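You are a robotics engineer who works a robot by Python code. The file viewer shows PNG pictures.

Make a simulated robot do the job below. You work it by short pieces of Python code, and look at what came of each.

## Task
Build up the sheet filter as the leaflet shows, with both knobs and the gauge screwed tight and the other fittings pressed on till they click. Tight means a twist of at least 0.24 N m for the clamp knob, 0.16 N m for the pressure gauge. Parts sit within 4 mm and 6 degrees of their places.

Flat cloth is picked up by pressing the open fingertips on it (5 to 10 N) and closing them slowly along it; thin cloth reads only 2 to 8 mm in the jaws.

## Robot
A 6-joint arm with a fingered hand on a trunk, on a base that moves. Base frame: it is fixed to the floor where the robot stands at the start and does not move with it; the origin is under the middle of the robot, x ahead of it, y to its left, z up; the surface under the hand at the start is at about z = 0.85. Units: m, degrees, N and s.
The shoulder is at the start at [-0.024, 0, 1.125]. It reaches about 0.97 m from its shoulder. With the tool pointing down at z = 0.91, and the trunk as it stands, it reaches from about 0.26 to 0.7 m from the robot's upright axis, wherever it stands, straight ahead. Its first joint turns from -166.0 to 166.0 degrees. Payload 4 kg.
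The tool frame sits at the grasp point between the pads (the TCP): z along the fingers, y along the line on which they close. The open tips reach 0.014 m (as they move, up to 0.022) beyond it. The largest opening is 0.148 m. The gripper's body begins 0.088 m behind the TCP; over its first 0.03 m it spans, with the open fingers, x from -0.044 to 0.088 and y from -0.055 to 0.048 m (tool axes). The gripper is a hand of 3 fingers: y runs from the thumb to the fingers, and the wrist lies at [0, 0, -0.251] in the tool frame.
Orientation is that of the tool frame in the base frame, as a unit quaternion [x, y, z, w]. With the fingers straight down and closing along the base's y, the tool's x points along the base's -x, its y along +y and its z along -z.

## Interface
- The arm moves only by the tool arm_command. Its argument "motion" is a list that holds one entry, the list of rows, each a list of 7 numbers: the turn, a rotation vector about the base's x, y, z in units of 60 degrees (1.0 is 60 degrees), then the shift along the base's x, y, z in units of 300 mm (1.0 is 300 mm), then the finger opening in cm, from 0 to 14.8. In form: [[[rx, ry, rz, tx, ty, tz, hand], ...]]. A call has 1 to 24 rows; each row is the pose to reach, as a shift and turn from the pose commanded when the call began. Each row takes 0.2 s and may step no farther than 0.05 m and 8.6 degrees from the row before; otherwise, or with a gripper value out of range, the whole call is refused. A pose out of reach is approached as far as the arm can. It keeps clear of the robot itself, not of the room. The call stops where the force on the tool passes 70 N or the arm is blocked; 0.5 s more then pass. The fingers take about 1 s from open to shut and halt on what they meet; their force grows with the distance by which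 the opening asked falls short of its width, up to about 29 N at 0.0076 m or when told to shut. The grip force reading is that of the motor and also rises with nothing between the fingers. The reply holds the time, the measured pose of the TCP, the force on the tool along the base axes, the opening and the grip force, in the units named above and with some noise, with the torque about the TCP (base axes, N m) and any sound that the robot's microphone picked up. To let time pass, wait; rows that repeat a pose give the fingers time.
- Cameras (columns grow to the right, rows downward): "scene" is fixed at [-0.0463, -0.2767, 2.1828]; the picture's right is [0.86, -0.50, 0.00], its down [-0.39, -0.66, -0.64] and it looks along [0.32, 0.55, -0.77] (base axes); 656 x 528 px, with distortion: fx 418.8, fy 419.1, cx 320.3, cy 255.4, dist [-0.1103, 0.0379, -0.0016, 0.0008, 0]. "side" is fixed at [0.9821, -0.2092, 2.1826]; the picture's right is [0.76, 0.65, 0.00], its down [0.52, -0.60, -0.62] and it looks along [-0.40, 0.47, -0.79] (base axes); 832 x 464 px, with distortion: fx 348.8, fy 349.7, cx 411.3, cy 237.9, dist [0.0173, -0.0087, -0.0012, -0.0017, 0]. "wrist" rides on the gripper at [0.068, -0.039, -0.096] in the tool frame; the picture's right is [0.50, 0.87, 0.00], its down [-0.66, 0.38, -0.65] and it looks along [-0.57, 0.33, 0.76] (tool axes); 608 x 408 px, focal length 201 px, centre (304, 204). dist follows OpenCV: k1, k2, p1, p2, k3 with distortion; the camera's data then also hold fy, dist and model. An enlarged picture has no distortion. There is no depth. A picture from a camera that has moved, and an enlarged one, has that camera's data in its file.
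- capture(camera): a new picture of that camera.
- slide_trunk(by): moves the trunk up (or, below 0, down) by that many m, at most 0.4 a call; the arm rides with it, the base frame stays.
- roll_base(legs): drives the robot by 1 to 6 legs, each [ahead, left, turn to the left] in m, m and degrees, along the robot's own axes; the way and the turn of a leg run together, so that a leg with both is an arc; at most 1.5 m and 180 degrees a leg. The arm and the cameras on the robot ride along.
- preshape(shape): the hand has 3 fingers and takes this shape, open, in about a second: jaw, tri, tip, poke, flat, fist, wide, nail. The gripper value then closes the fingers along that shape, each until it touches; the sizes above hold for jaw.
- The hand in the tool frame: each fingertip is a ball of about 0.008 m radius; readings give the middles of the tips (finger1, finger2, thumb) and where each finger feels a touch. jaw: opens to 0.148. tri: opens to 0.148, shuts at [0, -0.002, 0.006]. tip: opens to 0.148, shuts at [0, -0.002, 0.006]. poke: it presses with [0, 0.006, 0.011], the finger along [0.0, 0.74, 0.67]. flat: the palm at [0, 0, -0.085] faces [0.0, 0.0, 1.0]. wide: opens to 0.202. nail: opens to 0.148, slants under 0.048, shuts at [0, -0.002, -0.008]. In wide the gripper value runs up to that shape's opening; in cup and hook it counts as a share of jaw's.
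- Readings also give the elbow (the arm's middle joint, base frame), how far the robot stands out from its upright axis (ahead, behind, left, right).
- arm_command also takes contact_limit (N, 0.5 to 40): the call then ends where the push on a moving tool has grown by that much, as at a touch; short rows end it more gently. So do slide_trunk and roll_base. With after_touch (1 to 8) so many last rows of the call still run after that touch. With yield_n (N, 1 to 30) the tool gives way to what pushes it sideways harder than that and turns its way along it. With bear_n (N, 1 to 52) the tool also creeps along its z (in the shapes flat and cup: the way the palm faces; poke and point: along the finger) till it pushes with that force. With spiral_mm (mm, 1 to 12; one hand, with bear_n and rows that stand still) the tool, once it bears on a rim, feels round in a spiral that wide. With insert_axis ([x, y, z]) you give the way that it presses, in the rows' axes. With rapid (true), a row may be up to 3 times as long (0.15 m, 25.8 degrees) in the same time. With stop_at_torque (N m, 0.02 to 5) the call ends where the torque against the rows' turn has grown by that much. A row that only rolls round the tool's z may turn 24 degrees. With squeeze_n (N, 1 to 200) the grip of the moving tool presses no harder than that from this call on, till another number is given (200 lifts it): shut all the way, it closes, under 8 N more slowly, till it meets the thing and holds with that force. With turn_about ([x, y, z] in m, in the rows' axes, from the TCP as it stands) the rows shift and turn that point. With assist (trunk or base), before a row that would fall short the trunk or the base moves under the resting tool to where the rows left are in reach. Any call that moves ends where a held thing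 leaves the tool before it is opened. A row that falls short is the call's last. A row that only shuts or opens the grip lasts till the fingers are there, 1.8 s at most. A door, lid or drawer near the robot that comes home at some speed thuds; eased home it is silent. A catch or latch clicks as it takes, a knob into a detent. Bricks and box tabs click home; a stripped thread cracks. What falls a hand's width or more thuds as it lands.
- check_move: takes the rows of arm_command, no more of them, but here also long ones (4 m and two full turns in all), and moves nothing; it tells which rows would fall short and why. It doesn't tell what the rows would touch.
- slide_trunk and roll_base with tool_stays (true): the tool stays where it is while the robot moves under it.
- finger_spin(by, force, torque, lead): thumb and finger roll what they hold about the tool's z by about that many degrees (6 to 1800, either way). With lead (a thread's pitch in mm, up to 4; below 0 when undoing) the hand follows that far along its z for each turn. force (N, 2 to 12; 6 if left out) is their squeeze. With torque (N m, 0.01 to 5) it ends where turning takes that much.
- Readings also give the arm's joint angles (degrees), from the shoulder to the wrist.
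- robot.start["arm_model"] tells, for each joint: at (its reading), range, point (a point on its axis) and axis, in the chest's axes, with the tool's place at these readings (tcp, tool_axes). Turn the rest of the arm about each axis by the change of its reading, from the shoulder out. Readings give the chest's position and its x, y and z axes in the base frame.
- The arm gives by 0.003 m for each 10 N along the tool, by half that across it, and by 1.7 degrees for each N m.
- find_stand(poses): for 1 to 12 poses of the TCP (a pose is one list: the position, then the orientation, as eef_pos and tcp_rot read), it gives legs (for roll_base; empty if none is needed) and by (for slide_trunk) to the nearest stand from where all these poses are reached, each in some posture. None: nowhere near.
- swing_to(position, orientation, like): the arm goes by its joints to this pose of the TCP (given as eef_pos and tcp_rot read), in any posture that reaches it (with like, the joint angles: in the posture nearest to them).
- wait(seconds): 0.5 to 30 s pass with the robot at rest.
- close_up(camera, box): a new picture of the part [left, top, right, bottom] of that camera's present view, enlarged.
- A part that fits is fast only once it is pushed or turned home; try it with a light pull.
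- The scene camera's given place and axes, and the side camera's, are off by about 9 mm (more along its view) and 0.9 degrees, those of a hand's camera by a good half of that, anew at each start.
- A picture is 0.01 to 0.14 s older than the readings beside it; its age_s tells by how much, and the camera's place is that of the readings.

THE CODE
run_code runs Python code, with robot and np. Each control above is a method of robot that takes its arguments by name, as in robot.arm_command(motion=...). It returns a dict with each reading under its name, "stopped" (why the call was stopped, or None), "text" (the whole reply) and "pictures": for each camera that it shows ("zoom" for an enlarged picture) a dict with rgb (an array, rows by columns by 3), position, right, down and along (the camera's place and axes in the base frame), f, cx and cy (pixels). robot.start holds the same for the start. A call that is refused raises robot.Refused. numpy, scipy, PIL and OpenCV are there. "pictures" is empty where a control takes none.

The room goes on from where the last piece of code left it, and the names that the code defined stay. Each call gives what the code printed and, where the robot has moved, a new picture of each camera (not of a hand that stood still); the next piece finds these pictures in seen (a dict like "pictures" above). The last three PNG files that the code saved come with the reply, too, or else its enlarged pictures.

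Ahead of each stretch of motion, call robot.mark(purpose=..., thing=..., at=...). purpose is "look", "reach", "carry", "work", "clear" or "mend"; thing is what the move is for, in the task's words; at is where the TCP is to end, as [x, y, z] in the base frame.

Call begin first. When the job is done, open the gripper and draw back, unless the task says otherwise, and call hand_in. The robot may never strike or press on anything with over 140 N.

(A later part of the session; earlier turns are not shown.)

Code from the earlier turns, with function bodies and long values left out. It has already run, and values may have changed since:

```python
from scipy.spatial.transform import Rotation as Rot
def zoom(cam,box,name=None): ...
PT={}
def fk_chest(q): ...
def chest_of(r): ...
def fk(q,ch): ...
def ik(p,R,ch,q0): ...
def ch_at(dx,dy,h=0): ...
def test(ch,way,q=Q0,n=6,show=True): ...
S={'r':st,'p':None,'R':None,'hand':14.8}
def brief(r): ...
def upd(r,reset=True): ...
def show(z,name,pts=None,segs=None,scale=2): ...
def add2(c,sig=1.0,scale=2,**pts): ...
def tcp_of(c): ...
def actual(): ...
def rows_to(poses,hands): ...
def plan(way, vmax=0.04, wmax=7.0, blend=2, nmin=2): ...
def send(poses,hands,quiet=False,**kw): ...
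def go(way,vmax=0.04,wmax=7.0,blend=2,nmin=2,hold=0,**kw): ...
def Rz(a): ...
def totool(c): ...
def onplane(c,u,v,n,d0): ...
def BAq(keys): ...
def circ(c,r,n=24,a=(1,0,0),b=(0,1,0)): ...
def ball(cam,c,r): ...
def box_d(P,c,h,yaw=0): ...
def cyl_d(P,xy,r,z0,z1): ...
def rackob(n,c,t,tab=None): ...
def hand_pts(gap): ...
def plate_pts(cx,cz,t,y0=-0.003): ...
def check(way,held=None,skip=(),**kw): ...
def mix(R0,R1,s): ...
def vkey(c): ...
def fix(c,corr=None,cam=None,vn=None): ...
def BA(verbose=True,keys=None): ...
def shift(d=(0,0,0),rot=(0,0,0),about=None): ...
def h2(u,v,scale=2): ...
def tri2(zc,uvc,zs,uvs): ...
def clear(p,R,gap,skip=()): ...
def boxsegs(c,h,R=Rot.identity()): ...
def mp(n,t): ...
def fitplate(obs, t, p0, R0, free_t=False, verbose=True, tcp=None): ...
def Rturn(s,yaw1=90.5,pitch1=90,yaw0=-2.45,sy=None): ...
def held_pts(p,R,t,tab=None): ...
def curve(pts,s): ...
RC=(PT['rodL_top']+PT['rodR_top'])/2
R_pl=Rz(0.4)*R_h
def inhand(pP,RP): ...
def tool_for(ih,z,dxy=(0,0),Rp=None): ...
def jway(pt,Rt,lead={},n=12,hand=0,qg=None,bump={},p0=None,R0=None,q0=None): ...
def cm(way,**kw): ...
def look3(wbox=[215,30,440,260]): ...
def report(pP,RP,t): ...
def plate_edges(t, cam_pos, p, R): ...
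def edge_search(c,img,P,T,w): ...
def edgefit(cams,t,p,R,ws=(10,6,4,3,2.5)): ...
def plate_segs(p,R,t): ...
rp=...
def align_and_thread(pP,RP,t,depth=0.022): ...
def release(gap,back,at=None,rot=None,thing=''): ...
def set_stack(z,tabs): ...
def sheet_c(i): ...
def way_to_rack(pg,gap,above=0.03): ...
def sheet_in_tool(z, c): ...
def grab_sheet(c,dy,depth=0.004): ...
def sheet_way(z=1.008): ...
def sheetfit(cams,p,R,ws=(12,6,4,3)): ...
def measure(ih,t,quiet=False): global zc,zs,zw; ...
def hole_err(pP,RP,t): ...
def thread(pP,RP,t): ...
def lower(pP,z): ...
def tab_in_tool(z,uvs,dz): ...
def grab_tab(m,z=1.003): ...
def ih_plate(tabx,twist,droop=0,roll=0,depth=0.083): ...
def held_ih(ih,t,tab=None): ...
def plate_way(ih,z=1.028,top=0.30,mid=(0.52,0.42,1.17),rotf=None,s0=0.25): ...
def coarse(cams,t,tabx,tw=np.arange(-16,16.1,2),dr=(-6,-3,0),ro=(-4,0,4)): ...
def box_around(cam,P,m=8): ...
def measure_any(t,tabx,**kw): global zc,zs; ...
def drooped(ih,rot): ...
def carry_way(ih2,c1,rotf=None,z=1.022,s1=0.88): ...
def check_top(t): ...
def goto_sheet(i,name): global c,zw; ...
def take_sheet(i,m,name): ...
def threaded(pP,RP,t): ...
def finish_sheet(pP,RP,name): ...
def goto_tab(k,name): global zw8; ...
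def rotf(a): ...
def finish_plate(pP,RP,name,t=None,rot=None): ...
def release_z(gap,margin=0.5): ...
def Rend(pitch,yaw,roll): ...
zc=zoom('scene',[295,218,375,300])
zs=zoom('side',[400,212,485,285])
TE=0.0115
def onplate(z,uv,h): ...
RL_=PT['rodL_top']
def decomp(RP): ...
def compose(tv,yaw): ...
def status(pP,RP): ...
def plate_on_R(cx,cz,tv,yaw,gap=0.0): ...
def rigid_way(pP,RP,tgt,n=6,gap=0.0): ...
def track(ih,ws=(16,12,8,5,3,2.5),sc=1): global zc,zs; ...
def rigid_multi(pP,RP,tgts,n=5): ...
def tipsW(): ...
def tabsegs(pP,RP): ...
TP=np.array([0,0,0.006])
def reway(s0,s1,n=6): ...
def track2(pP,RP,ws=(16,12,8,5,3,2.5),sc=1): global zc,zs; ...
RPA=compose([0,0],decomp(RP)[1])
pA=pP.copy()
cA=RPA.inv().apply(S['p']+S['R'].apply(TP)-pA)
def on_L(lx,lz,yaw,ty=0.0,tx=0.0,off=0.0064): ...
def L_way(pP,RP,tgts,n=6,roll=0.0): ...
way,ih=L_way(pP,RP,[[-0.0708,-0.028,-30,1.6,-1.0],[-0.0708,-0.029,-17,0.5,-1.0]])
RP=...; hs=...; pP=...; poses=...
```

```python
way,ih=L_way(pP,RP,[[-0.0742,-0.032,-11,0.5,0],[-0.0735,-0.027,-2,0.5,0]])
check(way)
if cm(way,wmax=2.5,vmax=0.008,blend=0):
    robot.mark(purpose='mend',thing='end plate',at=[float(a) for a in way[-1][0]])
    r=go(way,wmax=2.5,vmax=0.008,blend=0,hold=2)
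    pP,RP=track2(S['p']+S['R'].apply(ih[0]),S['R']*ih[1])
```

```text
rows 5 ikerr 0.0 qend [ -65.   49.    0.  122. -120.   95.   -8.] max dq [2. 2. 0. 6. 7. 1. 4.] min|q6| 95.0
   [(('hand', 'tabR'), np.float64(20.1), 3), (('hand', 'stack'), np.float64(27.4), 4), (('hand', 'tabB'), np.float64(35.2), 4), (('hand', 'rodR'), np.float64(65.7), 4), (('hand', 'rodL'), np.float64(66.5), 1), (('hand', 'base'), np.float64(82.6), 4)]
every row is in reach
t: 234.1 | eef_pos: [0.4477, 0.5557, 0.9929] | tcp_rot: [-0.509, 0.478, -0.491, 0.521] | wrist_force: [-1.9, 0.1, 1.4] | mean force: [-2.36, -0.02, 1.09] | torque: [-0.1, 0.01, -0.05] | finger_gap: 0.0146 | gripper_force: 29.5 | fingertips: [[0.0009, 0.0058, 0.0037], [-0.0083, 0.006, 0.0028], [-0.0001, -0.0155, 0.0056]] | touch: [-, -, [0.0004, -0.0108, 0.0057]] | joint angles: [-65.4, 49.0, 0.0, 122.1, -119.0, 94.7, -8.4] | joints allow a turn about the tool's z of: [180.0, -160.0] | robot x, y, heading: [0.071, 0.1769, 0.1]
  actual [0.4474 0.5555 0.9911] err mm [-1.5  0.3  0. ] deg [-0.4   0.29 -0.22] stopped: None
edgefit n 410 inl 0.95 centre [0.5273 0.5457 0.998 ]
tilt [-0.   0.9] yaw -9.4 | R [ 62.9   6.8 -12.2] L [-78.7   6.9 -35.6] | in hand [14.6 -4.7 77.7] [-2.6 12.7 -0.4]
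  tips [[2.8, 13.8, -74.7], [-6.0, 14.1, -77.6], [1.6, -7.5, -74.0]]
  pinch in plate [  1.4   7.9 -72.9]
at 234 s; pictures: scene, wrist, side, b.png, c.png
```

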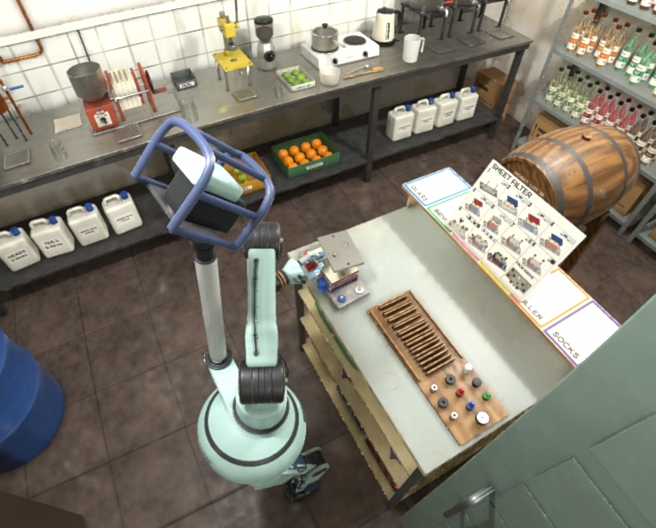

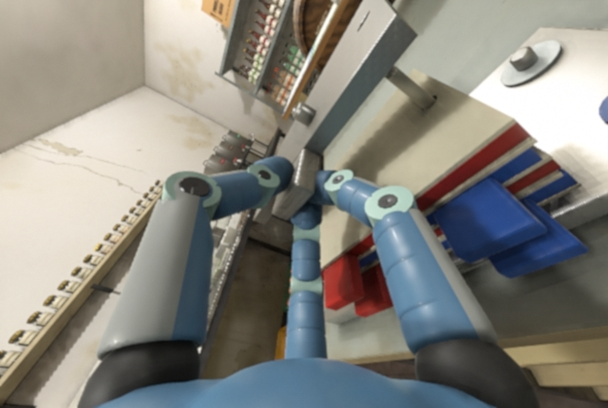

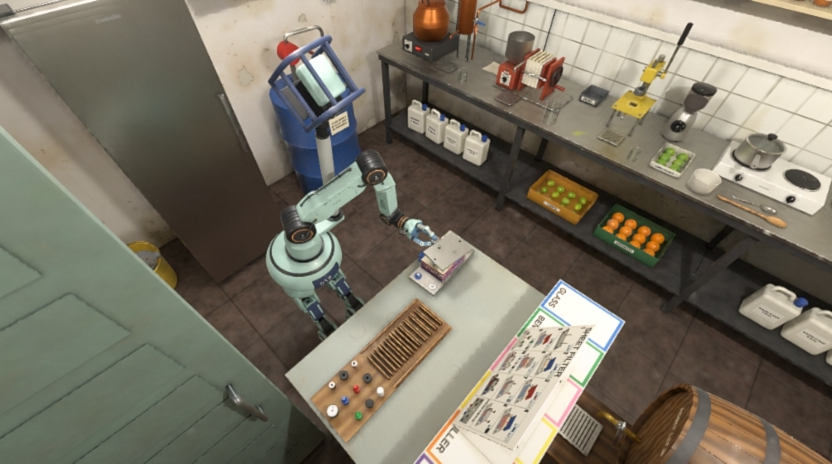

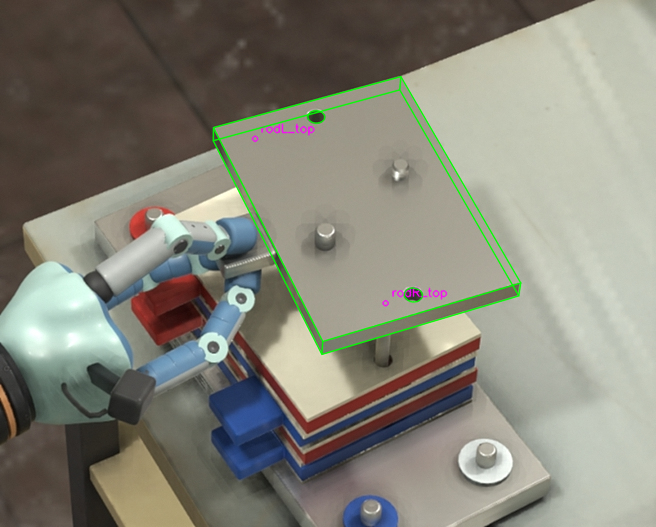

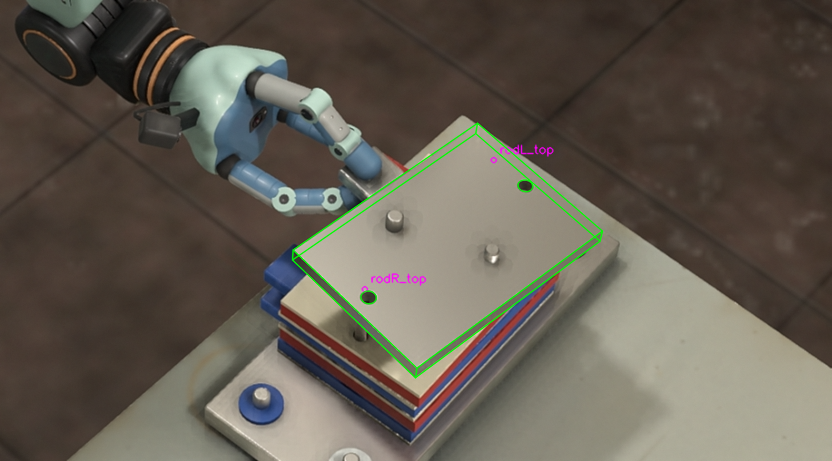

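```python
way,ih=L_way(pP,RP,[[-0.0782,-0.034,-9.2,0.9,2.5],[-0.0742,-0.016,-4.0,0.9,2.5]])
check(way)
if cm(way,wmax=2,vmax=0.005,blend=0):
    robot.mark(purpose='mend',thing='end plate',at=[float(a) for a in way[-1][0]])
    r=go(way,wmax=2,vmax=0.005,blend=0,hold=2)
    pg,Rg=on_L(-0.0742,-0.016,-4.0,0.9)
    pP,RP=track2(pg,Rg)
```

```text
rows 2 ikerr 0.0 qend [ -65.   49.    0.  126. -125.   97.   -2.] max dq [0. 0. 0. 3. 3. 1. 2.] min|q6| 96.0
   [(('hand', 'tabR'), np.float64(21.4), 0), (('hand', 'stack'), np.float64(27.8), 0), (('hand', 'tabB'), np.float64(33.6), 1), (('hand', 'rodR'), np.float64(67.7), 0), (('hand', 'rodL'), np.float64(71.5), 0), (('hand', 'base'), np.float64(82.0), 0)]
every row is in reach
t: 235.8 | eef_pos: [0.4366, 0.5552, 0.9913] | tcp_rot: [-0.518, 0.464, -0.458, 0.555] | wrist_force: [1.2, -0.6, 0.1] | mean force: [1.23, -0.06, 0.21] | torque: [-0.09, 0.07, -0.03] | finger_gap: 0.0139 | gripper_force: 28.5 | fingertips: [[0.0022, 0.0063, 0.0046], [-0.0083, 0.006, 0.0028], [-0.0001, -0.0155, 0.0056]] | touch: [-, -, [-0.0005, -0.0119, 0.0052]] | joint angles: [-65.2, 48.7, 0.0, 126.3, -124.3, 96.7, -3.0] | joints allow a turn about the tool's z of: [170.0, -170.0] | robot x, y, heading: [0.071, 0.1769, 0.1]
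  actual [0.4371 0.5562 0.9919] err mm [0.4 0.1 0.7] deg [-0.26  0.14 -0.18] stopped: None
edgefit n 428 inl 0.94 centre [0.517  0.5515 0.9981]
tilt [0.  0.5] yaw -5.5 | R [66.8  6.6 -5.8] L [-76.    6.7 -19.5] | in hand [16.8 -4.8 78.7] [-2.3 14.1 -2.9]
  tips [[3.2, 13.8, -75.1], [-6.6, 13.1, -79.4], [1.9, -8.1, -75.4]]
  pinch in plate [  1.    7.4 -74.5]
at 236 s; pictures: scene, wrist, side, b.png, c.png
```

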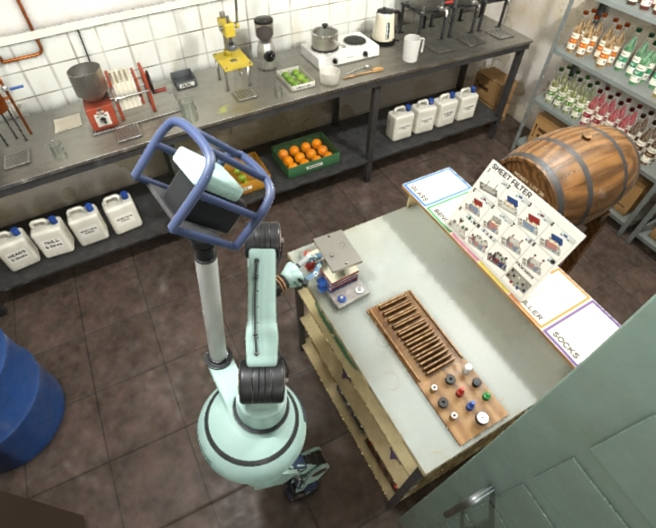

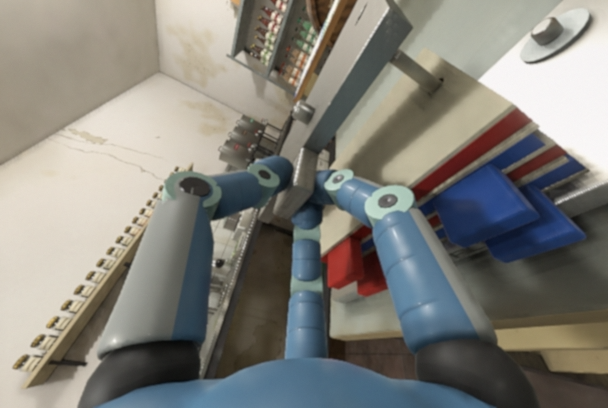

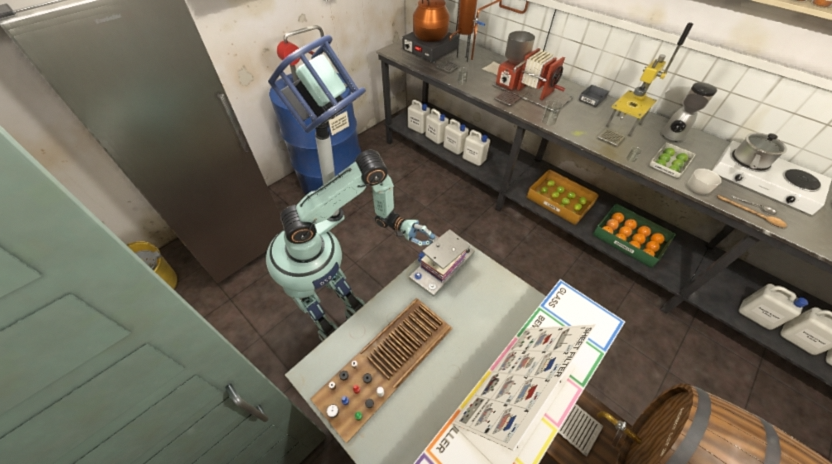

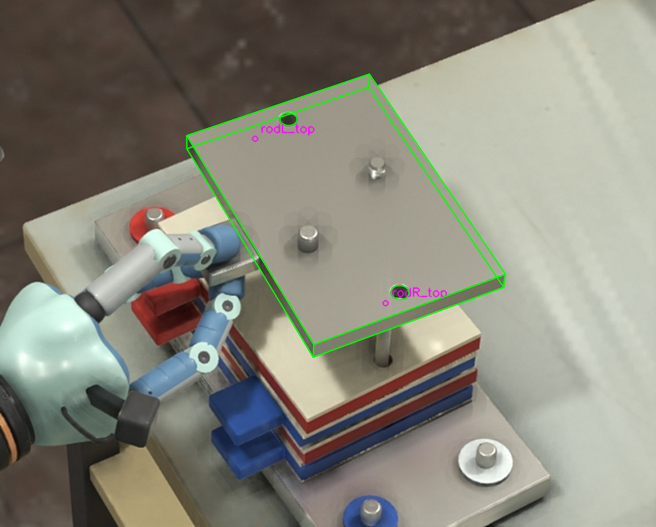

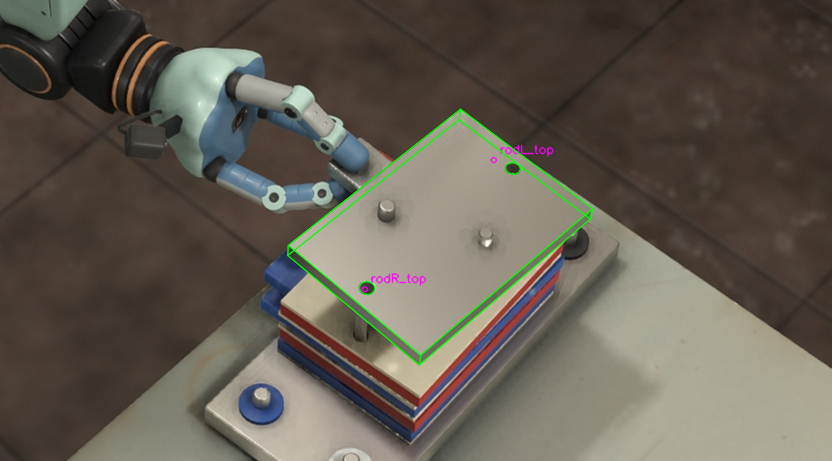

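```python
way,ih=rigid_multi(pP,RP,[[0.0668,-0.0058,0.0,0.5,4.2]],n=8)
check(way)
if cm(way,wmax=1.8,vmax=0.005,blend=0):
    robot.mark(purpose='mend',thing='end plate',at=[float(a) for a in way[-1][0]])
    r=go(way,wmax=1.8,vmax=0.005,blend=0,hold=2)
    pP,RP=track2(S['p']+S['R'].apply(ih[0]),S['R']*ih[1])
```

```text
rows 3 ikerr 0.0 qend [ -61.   48.    0.  135. -138.  101.    2.] max dq [2. 1. 0. 5. 7. 2. 3.] min|q6| 98.0
   [(('hand', 'tabR'), np.float64(27.6), 0), (('hand', 'stack'), np.float64(30.8), 0), (('hand', 'tabB'), np.float64(33.7), 0), (('hand', 'rodR'), np.float64(74.2), 1), (('hand', 'rodL'), np.float64(80.0), 0), (('hand', 'base'), np.float64(83.0), 0)]
every row is in reach
t: 237.7 | eef_pos: [0.4271, 0.5446, 0.9917] | tcp_rot: [-0.554, 0.418, -0.408, 0.593] | wrist_force: [0.9, 1.5, -0.6] | mean force: [-0.1, 0.67, -1.11] | torque: [-0.13, 0.02, 0.01] | finger_gap: 0.0139 | gripper_force: 29.7 | fingertips: [[0.0022, 0.0063, 0.0046], [-0.0083, 0.006, 0.0028], [-0.0001, -0.0155, 0.0056]] | touch: [-, -, [0.0006, -0.0117, 0.0056]] | joint angles: [-61.4, 47.8, 0.0, 134.6, -137.0, 101.2, 1.8] | joints allow a turn about the tool's z of: [170.0, -170.0] | robot x, y, heading: [0.071, 0.1769, 0.1]
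  actual [0.4258 0.5433 0.9909] err mm [-0.1 -0.3 -0.3] deg [-0.16 -0.08 -0.23] stopped: None
edgefit n 434 inl 0.97 centre [0.5054 0.5518 0.9982]
tilt [0.  0.6] yaw 3.6 | R [66.2  6.6 -4.6] L [-77.    6.7   4.2] | in hand [17.3 -4.9 78.2] [-2.4 14.7 -2.9]
  tips [[3.4, 13.9, -74.6], [-6.3, 13.2, -79.0], [2.1, -8.0, -74.9]]
  pinch in plate [  1.2   7.5 -74. ]
at 238 s; pictures: scene, wrist, side, b.png, c.png
```

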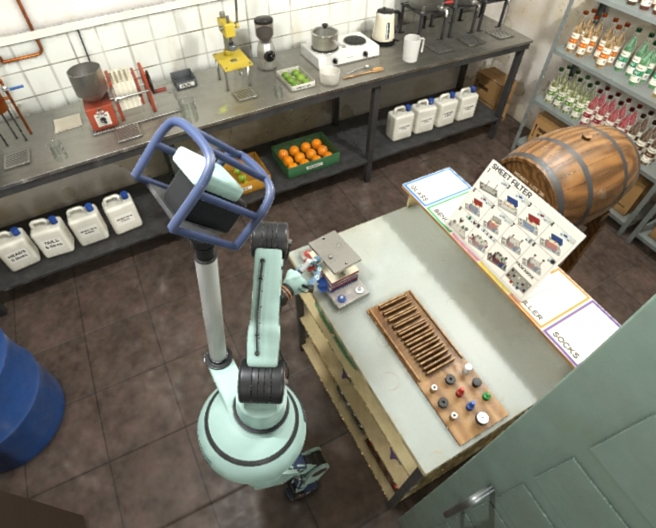

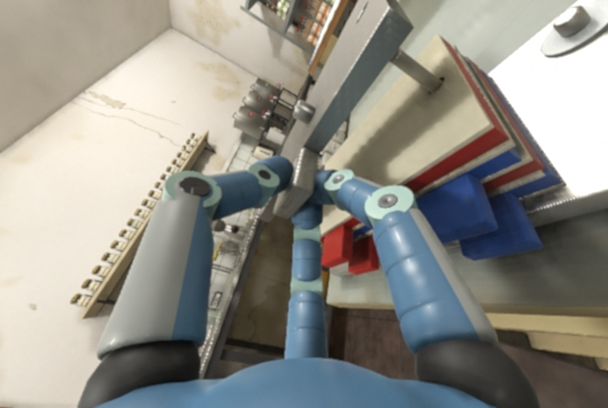

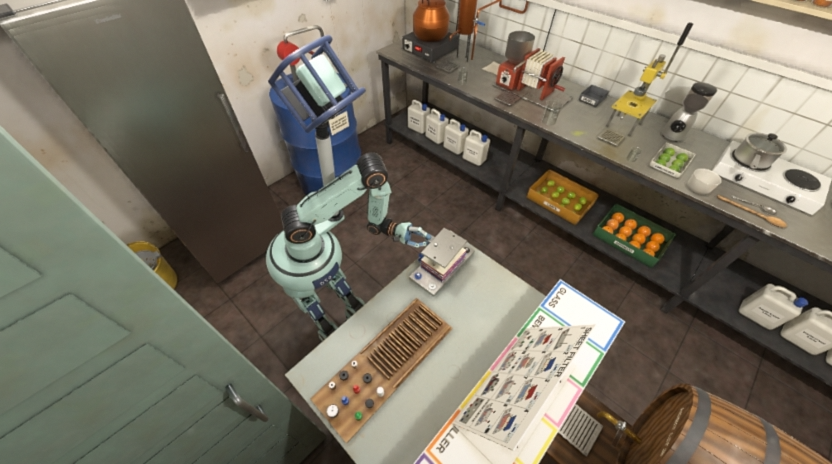

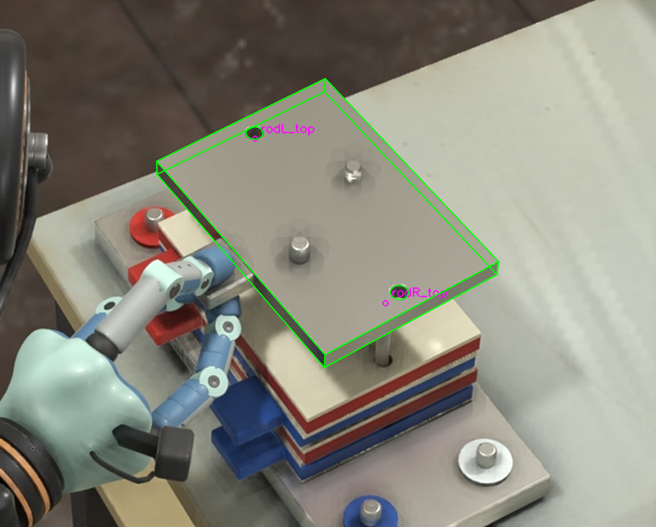

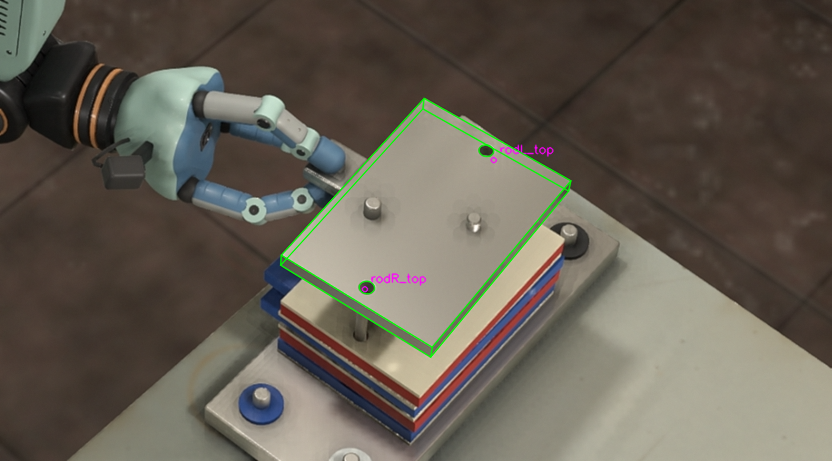

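```python
way,ih=rigid_multi(pP,RP,[[0.0719,0.0,0.0,0.6,0.0]],n=6)
way2=[]
for i,(p,R,h) in enumerate(way):
    pv=p+R.apply(TP);R2=Rz(1.0*(i+1)/len(way))*R;way2.append((pv-R2.apply(TP),R2,0))
robot.mark(purpose='mend',thing='end plate',at=[float(a) for a in way2[-1][0]])
r=go(way2,wmax=1.0,vmax=0.0025,blend=0,hold=2)
pP,RP=track2(S['p']+S['R'].apply(ih[0]),S['R']*ih[1],ws=(30,20,12,8,5,3,2.5))
```

```text
t: 239.4 | eef_pos: [0.4265, 0.5533, 0.9899] | tcp_rot: [-0.548, 0.431, -0.418, 0.583] | wrist_force: [3.9, -3.6, -5.8] | mean force: [2.79, -3.74, -5.45] | torque: [-0.07, 0.31, -0.01] | finger_gap: 0.0133 | gripper_force: 29.1 | fingertips: [[0.0001, 0.0058, 0.0035], [-0.009, 0.0059, 0.0042], [-0.0009, -0.0172, 0.0048]] | touch: [-, -, [0.0003, -0.0125, 0.0045]] | joint angles: [-63.4, 48.0, 0.0, 132.0, -133.0, 98.9, 0.4] | joints allow a turn about the tool's z of: [170.0, -170.0] | robot x, y, heading: [0.071, 0.1769, 0.1]
  actual [0.425  0.552  0.9903] err mm [-0.  -1.9 -1. ] deg [-0.26  0.36  0.11] stopped: None
edgefit n 412 inl 0.89 centre [0.5053 0.5574 0.9816]
tilt [ 5.  12.2] yaw 0.2 | R [ 70.8 -16.1  -3.5] L [-72.1  -3.3  -1.7] | in hand [19.4 11.7 77.6] [-13.1  15.9   3.8]
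  tips [[1.9, 12.0, -75.9], [-7.0, 12.8, -77.6], [-0.2, -10.6, -80.3]]
  pinch in plate [  0.9   5.8 -74.9]
at 239 s; pictures: scene, wrist, side, b.png, c.png
```

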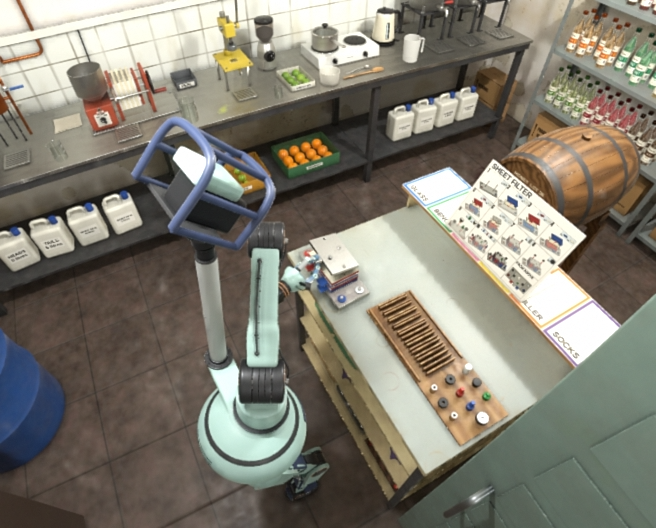

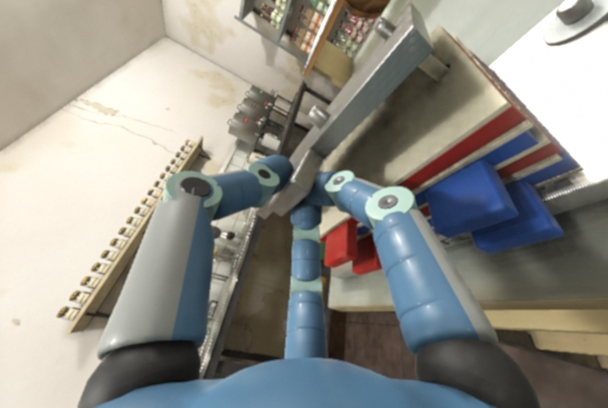

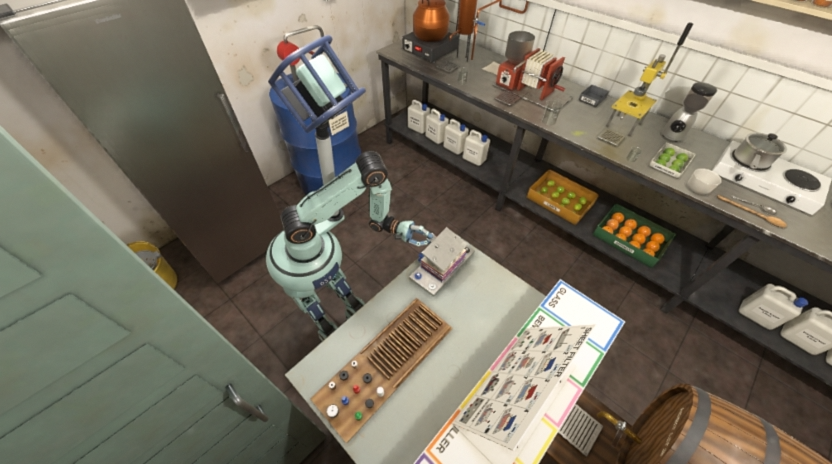

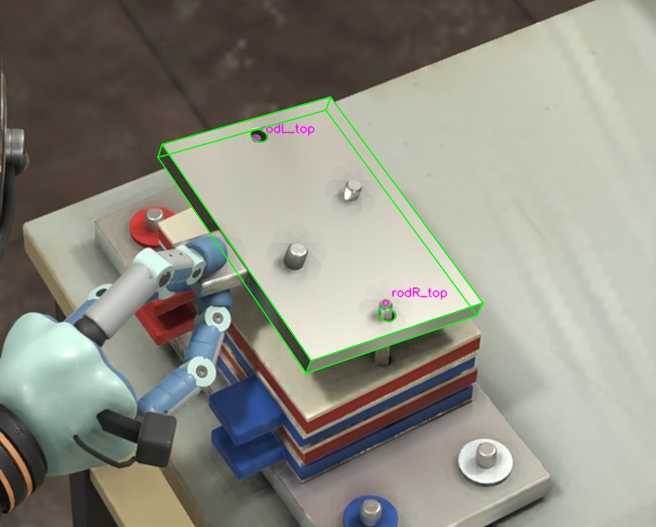

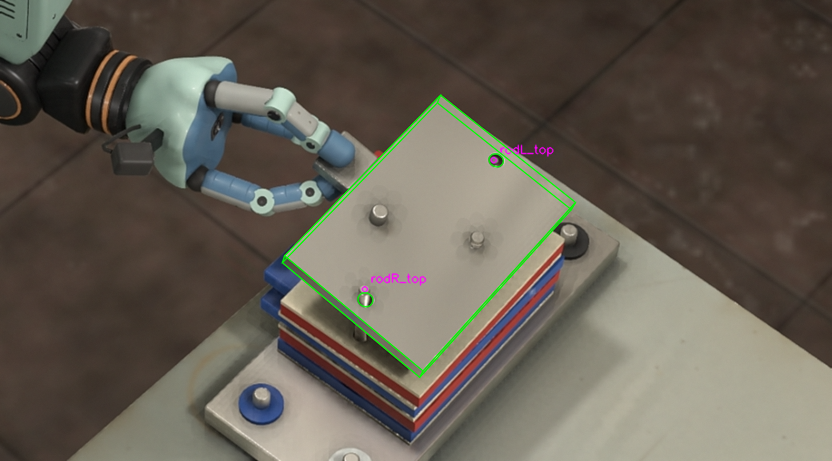

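```python
pv=S['p']+S['R'].apply(TP);print(pv,(S['R']*R_pl.inv()).as_rotvec(degrees=True))
for yaw in (8,15,20):
  for roll in (0,4,-3):
    for pit in (0,6):
        R=Rz(yaw)*Rot.from_euler('y',pit,degrees=True)*Rot.from_euler('x',roll,degrees=True)*R_pl
        zz=None
        for z in np.arange(0.975,0.93,-0.001):
            p=np.array([pv[0],pv[1]-0.001,z])-R.apply(TP)
            if min(clear(p,R,0.3)[0][0],clear(p,R,2.7)[0][0])<1.0: break
            zz=z
        print(yaw,roll,pit,round(zz,3),clear(p,R,2.7)[:2])
```

```text
[0.4308 0.5555 0.9915] [ 3.015  -1.7176 15.7131]
8 0 0 0.96 [(0.4, 'tabR'), (7.1, 'stack')]
8 0 6 0.957 [(0.7, 'tabR'), (6.3, 'stack')]
8 4 0 0.959 [(0.4, 'tabR'), (5.7, 'tabB')]
8 4 6 0.956 [(0.5, 'tabR'), (5.6, 'stack')]
8 -3 0 0.961 [(0.7, 'tabR'), (8.5, 'stack')]
8 -3 6 0.957 [(0.9, 'tabR'), (6.7, 'stack')]
15 0 0 0.953 [(0.5, 'tabB'), (1.6, 'stack')]
15 0 6 0.949 [(0.5, 'tabB'), (2.2, 'stack')]
15 4 0 0.955 [(0.0, 'tabB'), (2.1, 'stack')]
15 4 6 0.951 [(0.3, 'tabB'), (2.6, 'stack')]
15 -3 0 0.951 [(0.5, 'tabB'), (1.2, 'stack')]
15 -3 6 0.947 [(0.4, 'tabB'), (2.0, 'stack')]
20 0 0 0.955 [(0.6, 'tabB'), (1.1, 'stack')]
20 0 6 0.952 [(0.9, 'stack'), (2.5, 'tabB')]
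20 4 0 0.958 [(0.9, 'tabB'), (2.3, 'stack')]
20 4 6 0.952 [(0.1, 'tabB'), (1.1, 'stack')]
20 -3 0 0.954 [(0.9, 'stack'), (1.7, 'tabB')]
20 -3 6 0.952 [(0.9, 'stack'), (4.3, 'tabB')]
at 239 s; pictures: none, as the robot has not moved
```

```python
def hp(pv,yaw,pit,roll):
    R=Rz(yaw)*Rot.from_euler('y',pit,degrees=True)*Rot.from_euler('x',roll,degrees=True)*R_pl
    return (np.array(pv)-R.apply(TP),R,0)
way=[hp([pv[0]+0.0003,pv[1]-0.001,0.973],15.5,-1.5,-2),hp([pv[0]-0.0005,pv[1]-0.001,0.9525],15,3,-3)]
check(way)
robot.mark(purpose='carry',thing='end plate',at=[float(a) for a in way[-1][0]])
r=go(way,vmax=0.005,wmax=2,blend=1,hold=1,contact_limit=14)
pg=np.array([RC[0],RC[1],0.951]);pP,RP=track2(pg,compose([0,6],0))
```

```text
rows 3 ikerr 0.0 qend [ -63.   51.    0.  130. -132.   95.   -4.] max dq [0. 2. 0. 1. 1. 2. 3.] min|q6| 95.0
   [(('hand', 'tabB'), np.float64(7.5), 2), (('hand', 'stack'), np.float64(8.6), 2), (('hand', 'tabR'), np.float64(9.7), 2), (('hand', 'base'), np.float64(57.6), 2), (('hand', 'table'), np.float64(68.1), 2), (('hand', 'rodR'), np.float64(80.0), 0)]
t: 242.1 | eef_pos: [0.4252, 0.5536, 0.9525] | tcp_rot: [0.588, -0.422, 0.432, -0.538] | wrist_force: [-0.7, -0.2, -3.2] | torque: [-0.06, 0.01, 0.04] | finger_gap: 0.0133 | gripper_force: 29.1 | fingertips: [[0.0007, 0.0076, 0.0049], [-0.009, 0.0059, 0.0042], [0.0002, -0.0145, 0.0047]] | touch: [-, -, [-0.0003, -0.0108, 0.005]] | joint angles: [-63.4, 51.2, 0.0, 130.4, -132.0, 95.6, -4.0] | joints allow a turn about the tool's z of: [170.0, -160.0] | robot x, y, heading: [0.071, 0.1769, 0.1]
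  actual [0.4236 0.5525 0.9517] err mm [-0.9 -0.4 -1.1] deg [-0.08 -0.31  0.1 ] stopped: None
edgefit n 406 inl 0.94 centre [0.5048 0.557  0.9506]
tilt [-0.1  5.7] yaw 0.2 | R [ 71.7 -40.7  -4.4] L [-71.8 -40.8  -3.9] | in hand [17.5 -1.1 78.5] [-3.1 14.7  4.1]
  tips [[3.1, 13.1, -74.8], [-6.2, 12.2, -78.0], [1.3, -8.8, -76.5]]
  pinch in plate [  1.7   5.6 -74.4]
at 242 s; pictures: scene, wrist, side, b.png, c.png
```

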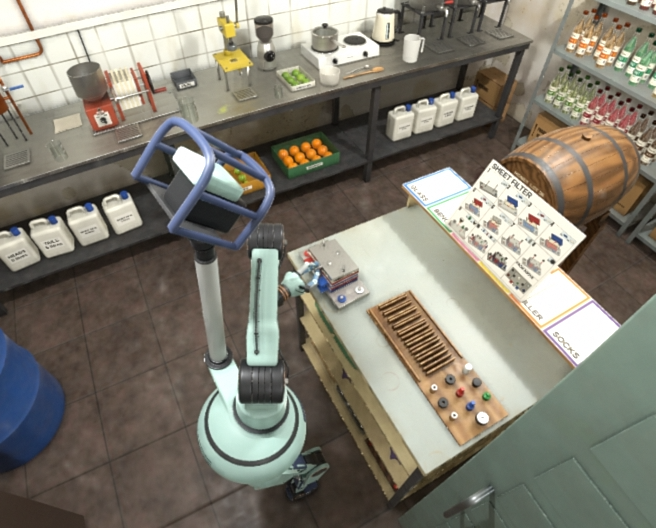

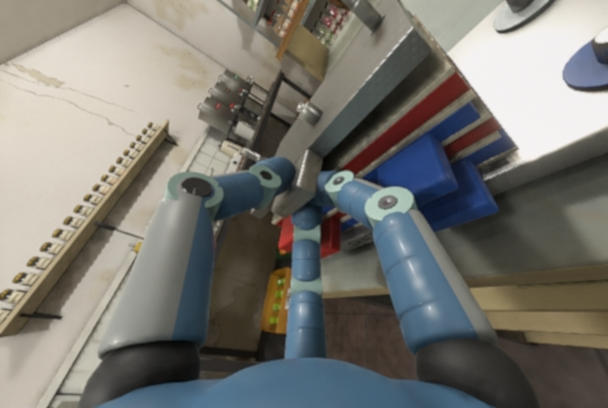

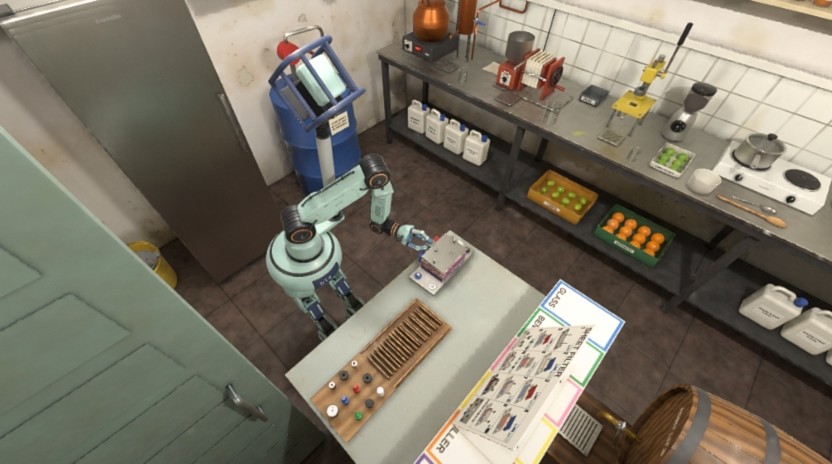

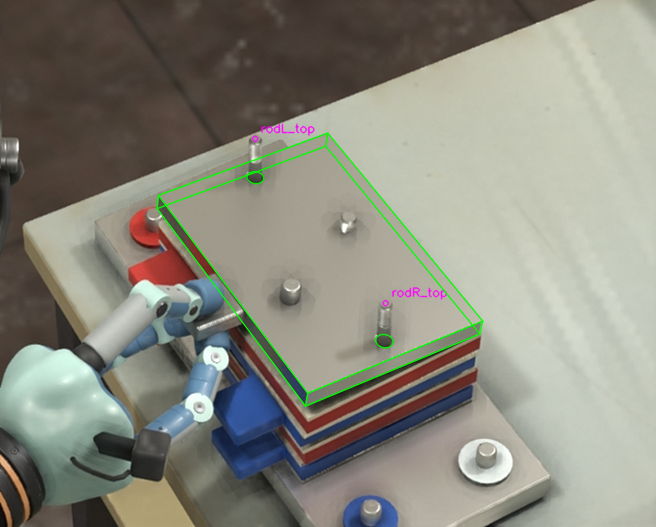

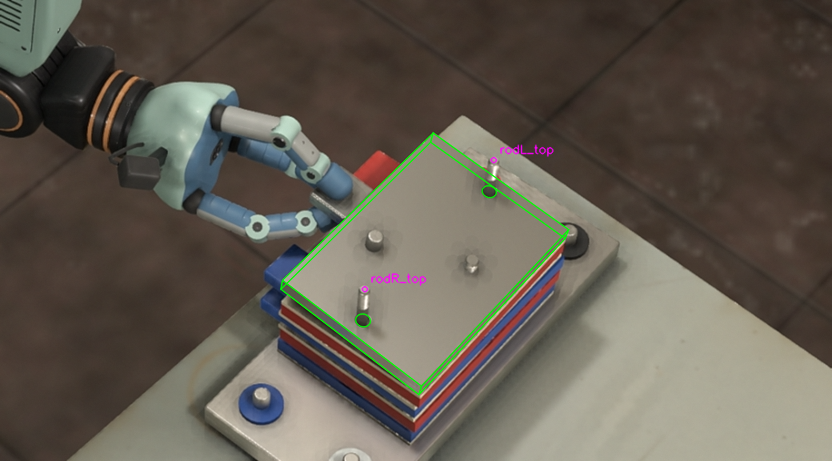

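```python
r=release(2.8,0.042,thing='end plate')
check_top(TE)
zc=zoom('scene',[300,235,375,305]);zs=zoom('side',[412,228,482,290])
show(zc,'b.png',rp,None,2);show(zs,'c.png',rp,None,2)
```

```text
every row is in reach
t: 245.2 | eef_pos: [0.3818, 0.5526, 0.9576] | tcp_rot: [0.59, -0.423, 0.433, -0.535] | wrist_force: [0.9, -0.7, -0.5] | torque: [0.0, -0.01, 0.0] | finger_gap: 0.0282 | gripper_force: 0.1 | fingertips: [[0.0187, 0.0109, 0.0067], [-0.0193, 0.0114, 0.0056], [-0.0006, -0.022, 0.0061]] | joint angles: [-70.2, 51.0, 0.0, 133.1, -125.0, 96.6, -2.0] | joints allow a turn about the tool's z of: [170.0, -170.0] | robot x, y, heading: [0.071, 0.1769, 0.1]
  actual [0.3829 0.5527 0.958 ] err mm [ 0.3 -0.2  1.2] deg [-0.36 -0.08  0.02] stopped: None
edgefit n 380 inl 0.9 centre [0.5052 0.5585 0.9446]
off mm [0.4 1.3 0.6] tilt [-0.08  0.14 -0.54]
at 245 s; pictures: scene, wrist, side, b.png, c.png
```

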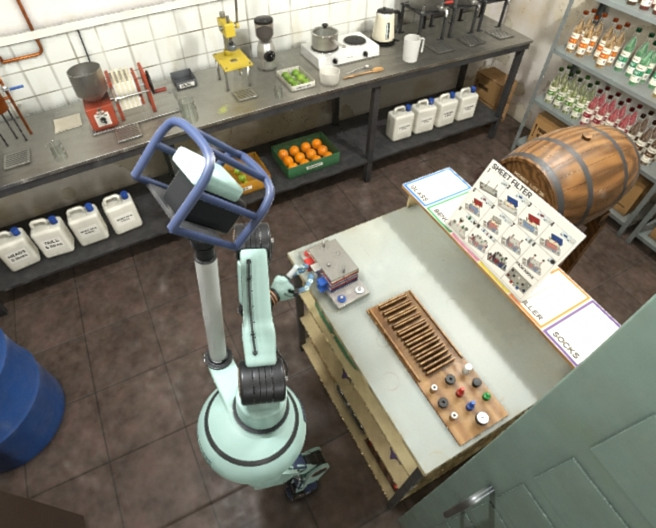

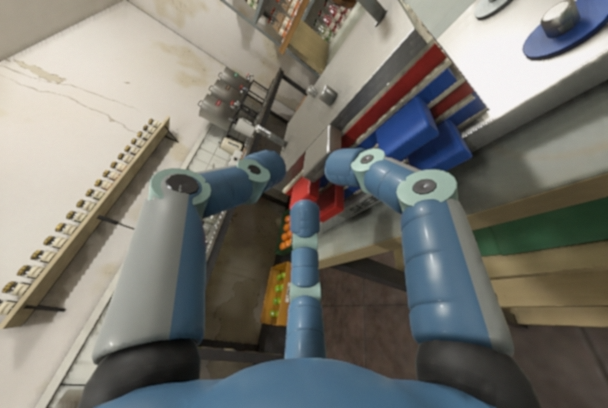

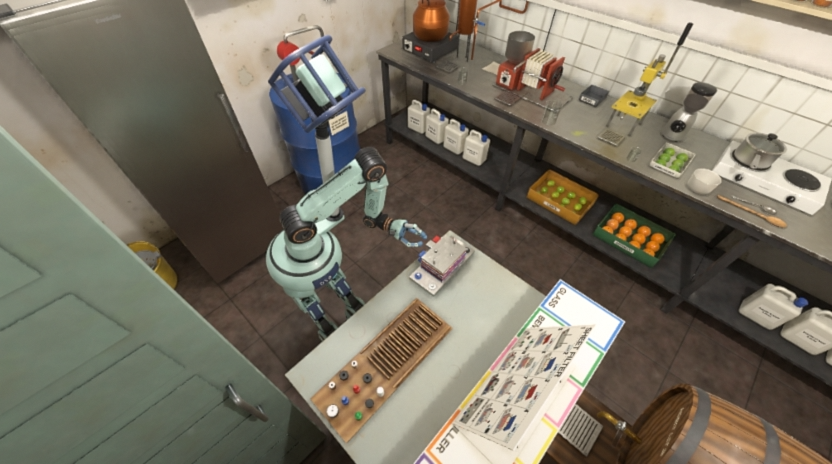

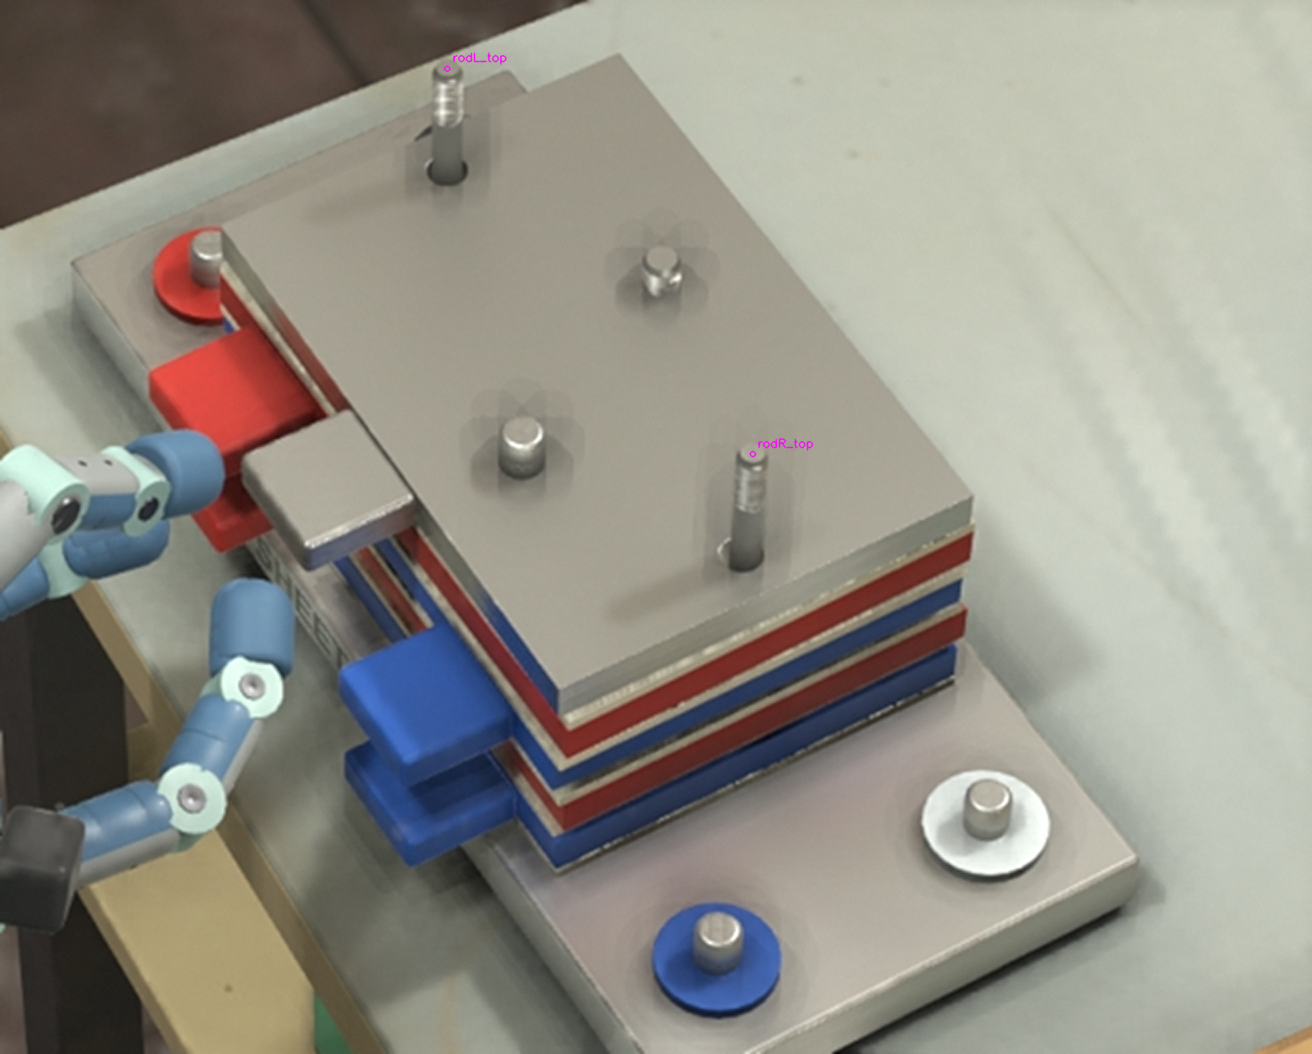

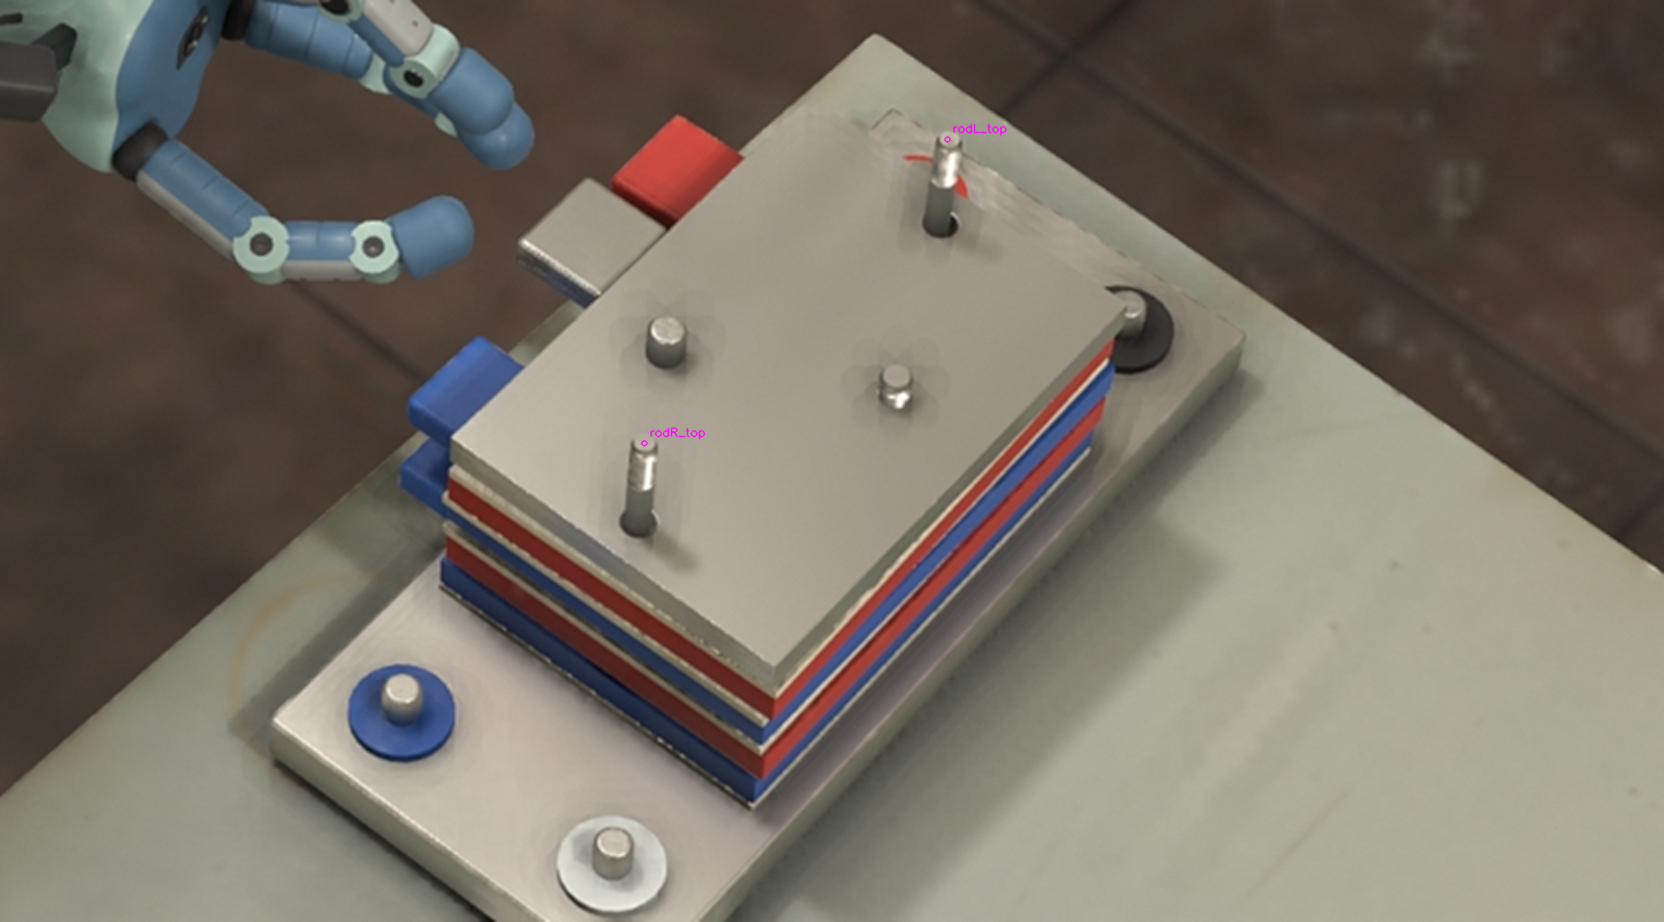

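```python
for k,v in PT.items(): print(k,v)
for n,a,b in [('green',(522,433),(666,332)),('gauge',(662,259),(897,377)),('blue',(718,930),(401,689)),('white',(988,797),(614,845)),('rodR',(752,454),(644,443)),('rodL',(447,69),(947,139))]:
    print(n,tri2(zc,a,zs,b))
zc3=zoom('scene',[420,355,505,435]);zs3=zoom('side',[322,358,392,428])
tp={k:PT[k] for k in ('slvA','slvB','knobA','knobB','red','blue','green','black','gauge')}
show(zc3,'b.png',tp,None,2);show(zs3,'c.png',tp,None,2)
zl=zoom('scene',[455,190,590,305]);show(zl,'a.png',None,None,2)
```

```text
black [ 0.6745 -0.0758  0.8838]
blk_stud [0.544  0.6846 0.8895]
blue [ 0.6031 -0.1242  0.9077]
blue_stud [0.4656 0.4294 0.8898]
f20 [0.5151 0.2683 1.0977]
gauge [ 0.6017 -0.1753  0.9007]
green [ 0.6733 -0.1274  0.8886]
knobA [ 0.5362 -0.07    0.8808]
knobB [ 0.608  -0.0215  0.8808]
red [ 0.6051 -0.0731  0.9077]
red_stud [0.4642 0.6842 0.8897]
rodL_bot [0.5043 0.6292 0.875 ]
rodL_top [0.5042 0.6289 0.9915]
rodR_bot [0.5049 0.4852 0.8749]
rodR_top [0.5053 0.4854 0.9916]
s1f [0.7071 0.3205 0.9795]
s1n [0.5384 0.3274 0.9797]
s2f [0.7055 0.2898 0.9796]
s2n [0.5371 0.2965 0.9796]
s3f [0.7039 0.2588 0.9796]
s3n [0.5357 0.2658 0.9796]
s4f [0.7031 0.228  0.9795]
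s4n [0.5341 0.2351 0.9797]
s5f [0.7019 0.1971 0.9796]
s5n [0.5337 0.2043 0.9797]
slvA [ 0.5385 -0.0183  0.8914]
slvB [ 0.5339 -0.1216  0.8914]
tablecorner [0.403  0.7477 0.8502]
thumb0 [0.4435 0.1427 1.0974]
traycorner [ 0.6983 -0.2087  0.8619]
traycorner2 [ 0.5021 -0.2001  0.8594]
white_stud [0.5454 0.4299 0.8897]
b1f_m [0.697  0.0995 0.9808]
b1f_p [0.6983 0.1097 0.9808]
b1n_m [0.5289 0.1066 0.9793]
b1n_p [0.5293 0.1173 0.9807]
b1t [0.5639 0.1107 1.0111]
b2f_m [0.6961 0.0685 0.9796]
b2f_p [0.6972 0.0791 0.9797]
b2n_m [0.5276 0.0753 0.9807]
b2n_p [0.5281 0.0863 0.9801]
b2t [0.5629 0.0798 1.0116]
e_hf [0.6819 0.0311 0.9218]
e_hn [0.5383 0.0368 0.9236]
ef_m [0.6947 0.0322 0.9802]
ef_p [0.6957 0.0421 0.9803]
en_m [0.5264 0.0385 0.9791]
en_p [0.527  0.0496 0.978 ]
et [0.6107 0.0409 1.0111]
r1f_m [0.6994 0.1614 0.9814]
r1n_m [0.5321 0.1683 0.9791]
r1t [0.6656 0.1679 1.0106]
r2f_m [0.6978 0.1304 0.9814]
r2n_m [0.5302 0.1373 0.9797]
r2n_p [0.5305 0.1478 0.9805]
r2t [0.664  0.1371 1.0115]
H1BL [0.5647 0.6452 1.0352]
H1BR [0.5642 0.4757 1.0336]
H1FL [0.4454 0.645  1.0363]
H1FR [0.4449 0.4758 1.0341]
H1hL [0.5047 0.6324 1.0354]
H1hR [0.5045 0.4884 1.0339]
bb [0.4371 0.4028 0.8739]
bw [0.5744 0.4043 0.8735]
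green (array([0.4733, 0.5384, 0.9616]), [np.float64(0.0002263238010539086), np.float64(0.00022632380105381595)])
gauge (array([0.5334, 0.5706, 0.9597]), [np.float64(2.1609711130408126e-05), np.float64(2.160971113014198e-05)])
blue (array([0.4657, 0.4293, 0.8898]), [np.float64(0.00011545678169395306), np.float64(0.00011545678169420192)])
white (array([0.5456, 0.43  , 0.8884]), [np.float64(0.00032972083878430046), np.float64(0.00032972083878456663)])
rodR (array([0.5053, 0.4855, 0.9914]), [np.float64(1.2911039337583005e-05), np.float64(1.2911039337684935e-05)])
rodL (array([0.5042, 0.6289, 0.9914]), [np.float64(0.00010149440320754616), np.float64(0.00010149440320761643)])
at 245 s; pictures: b.png, c.png, a.png
```

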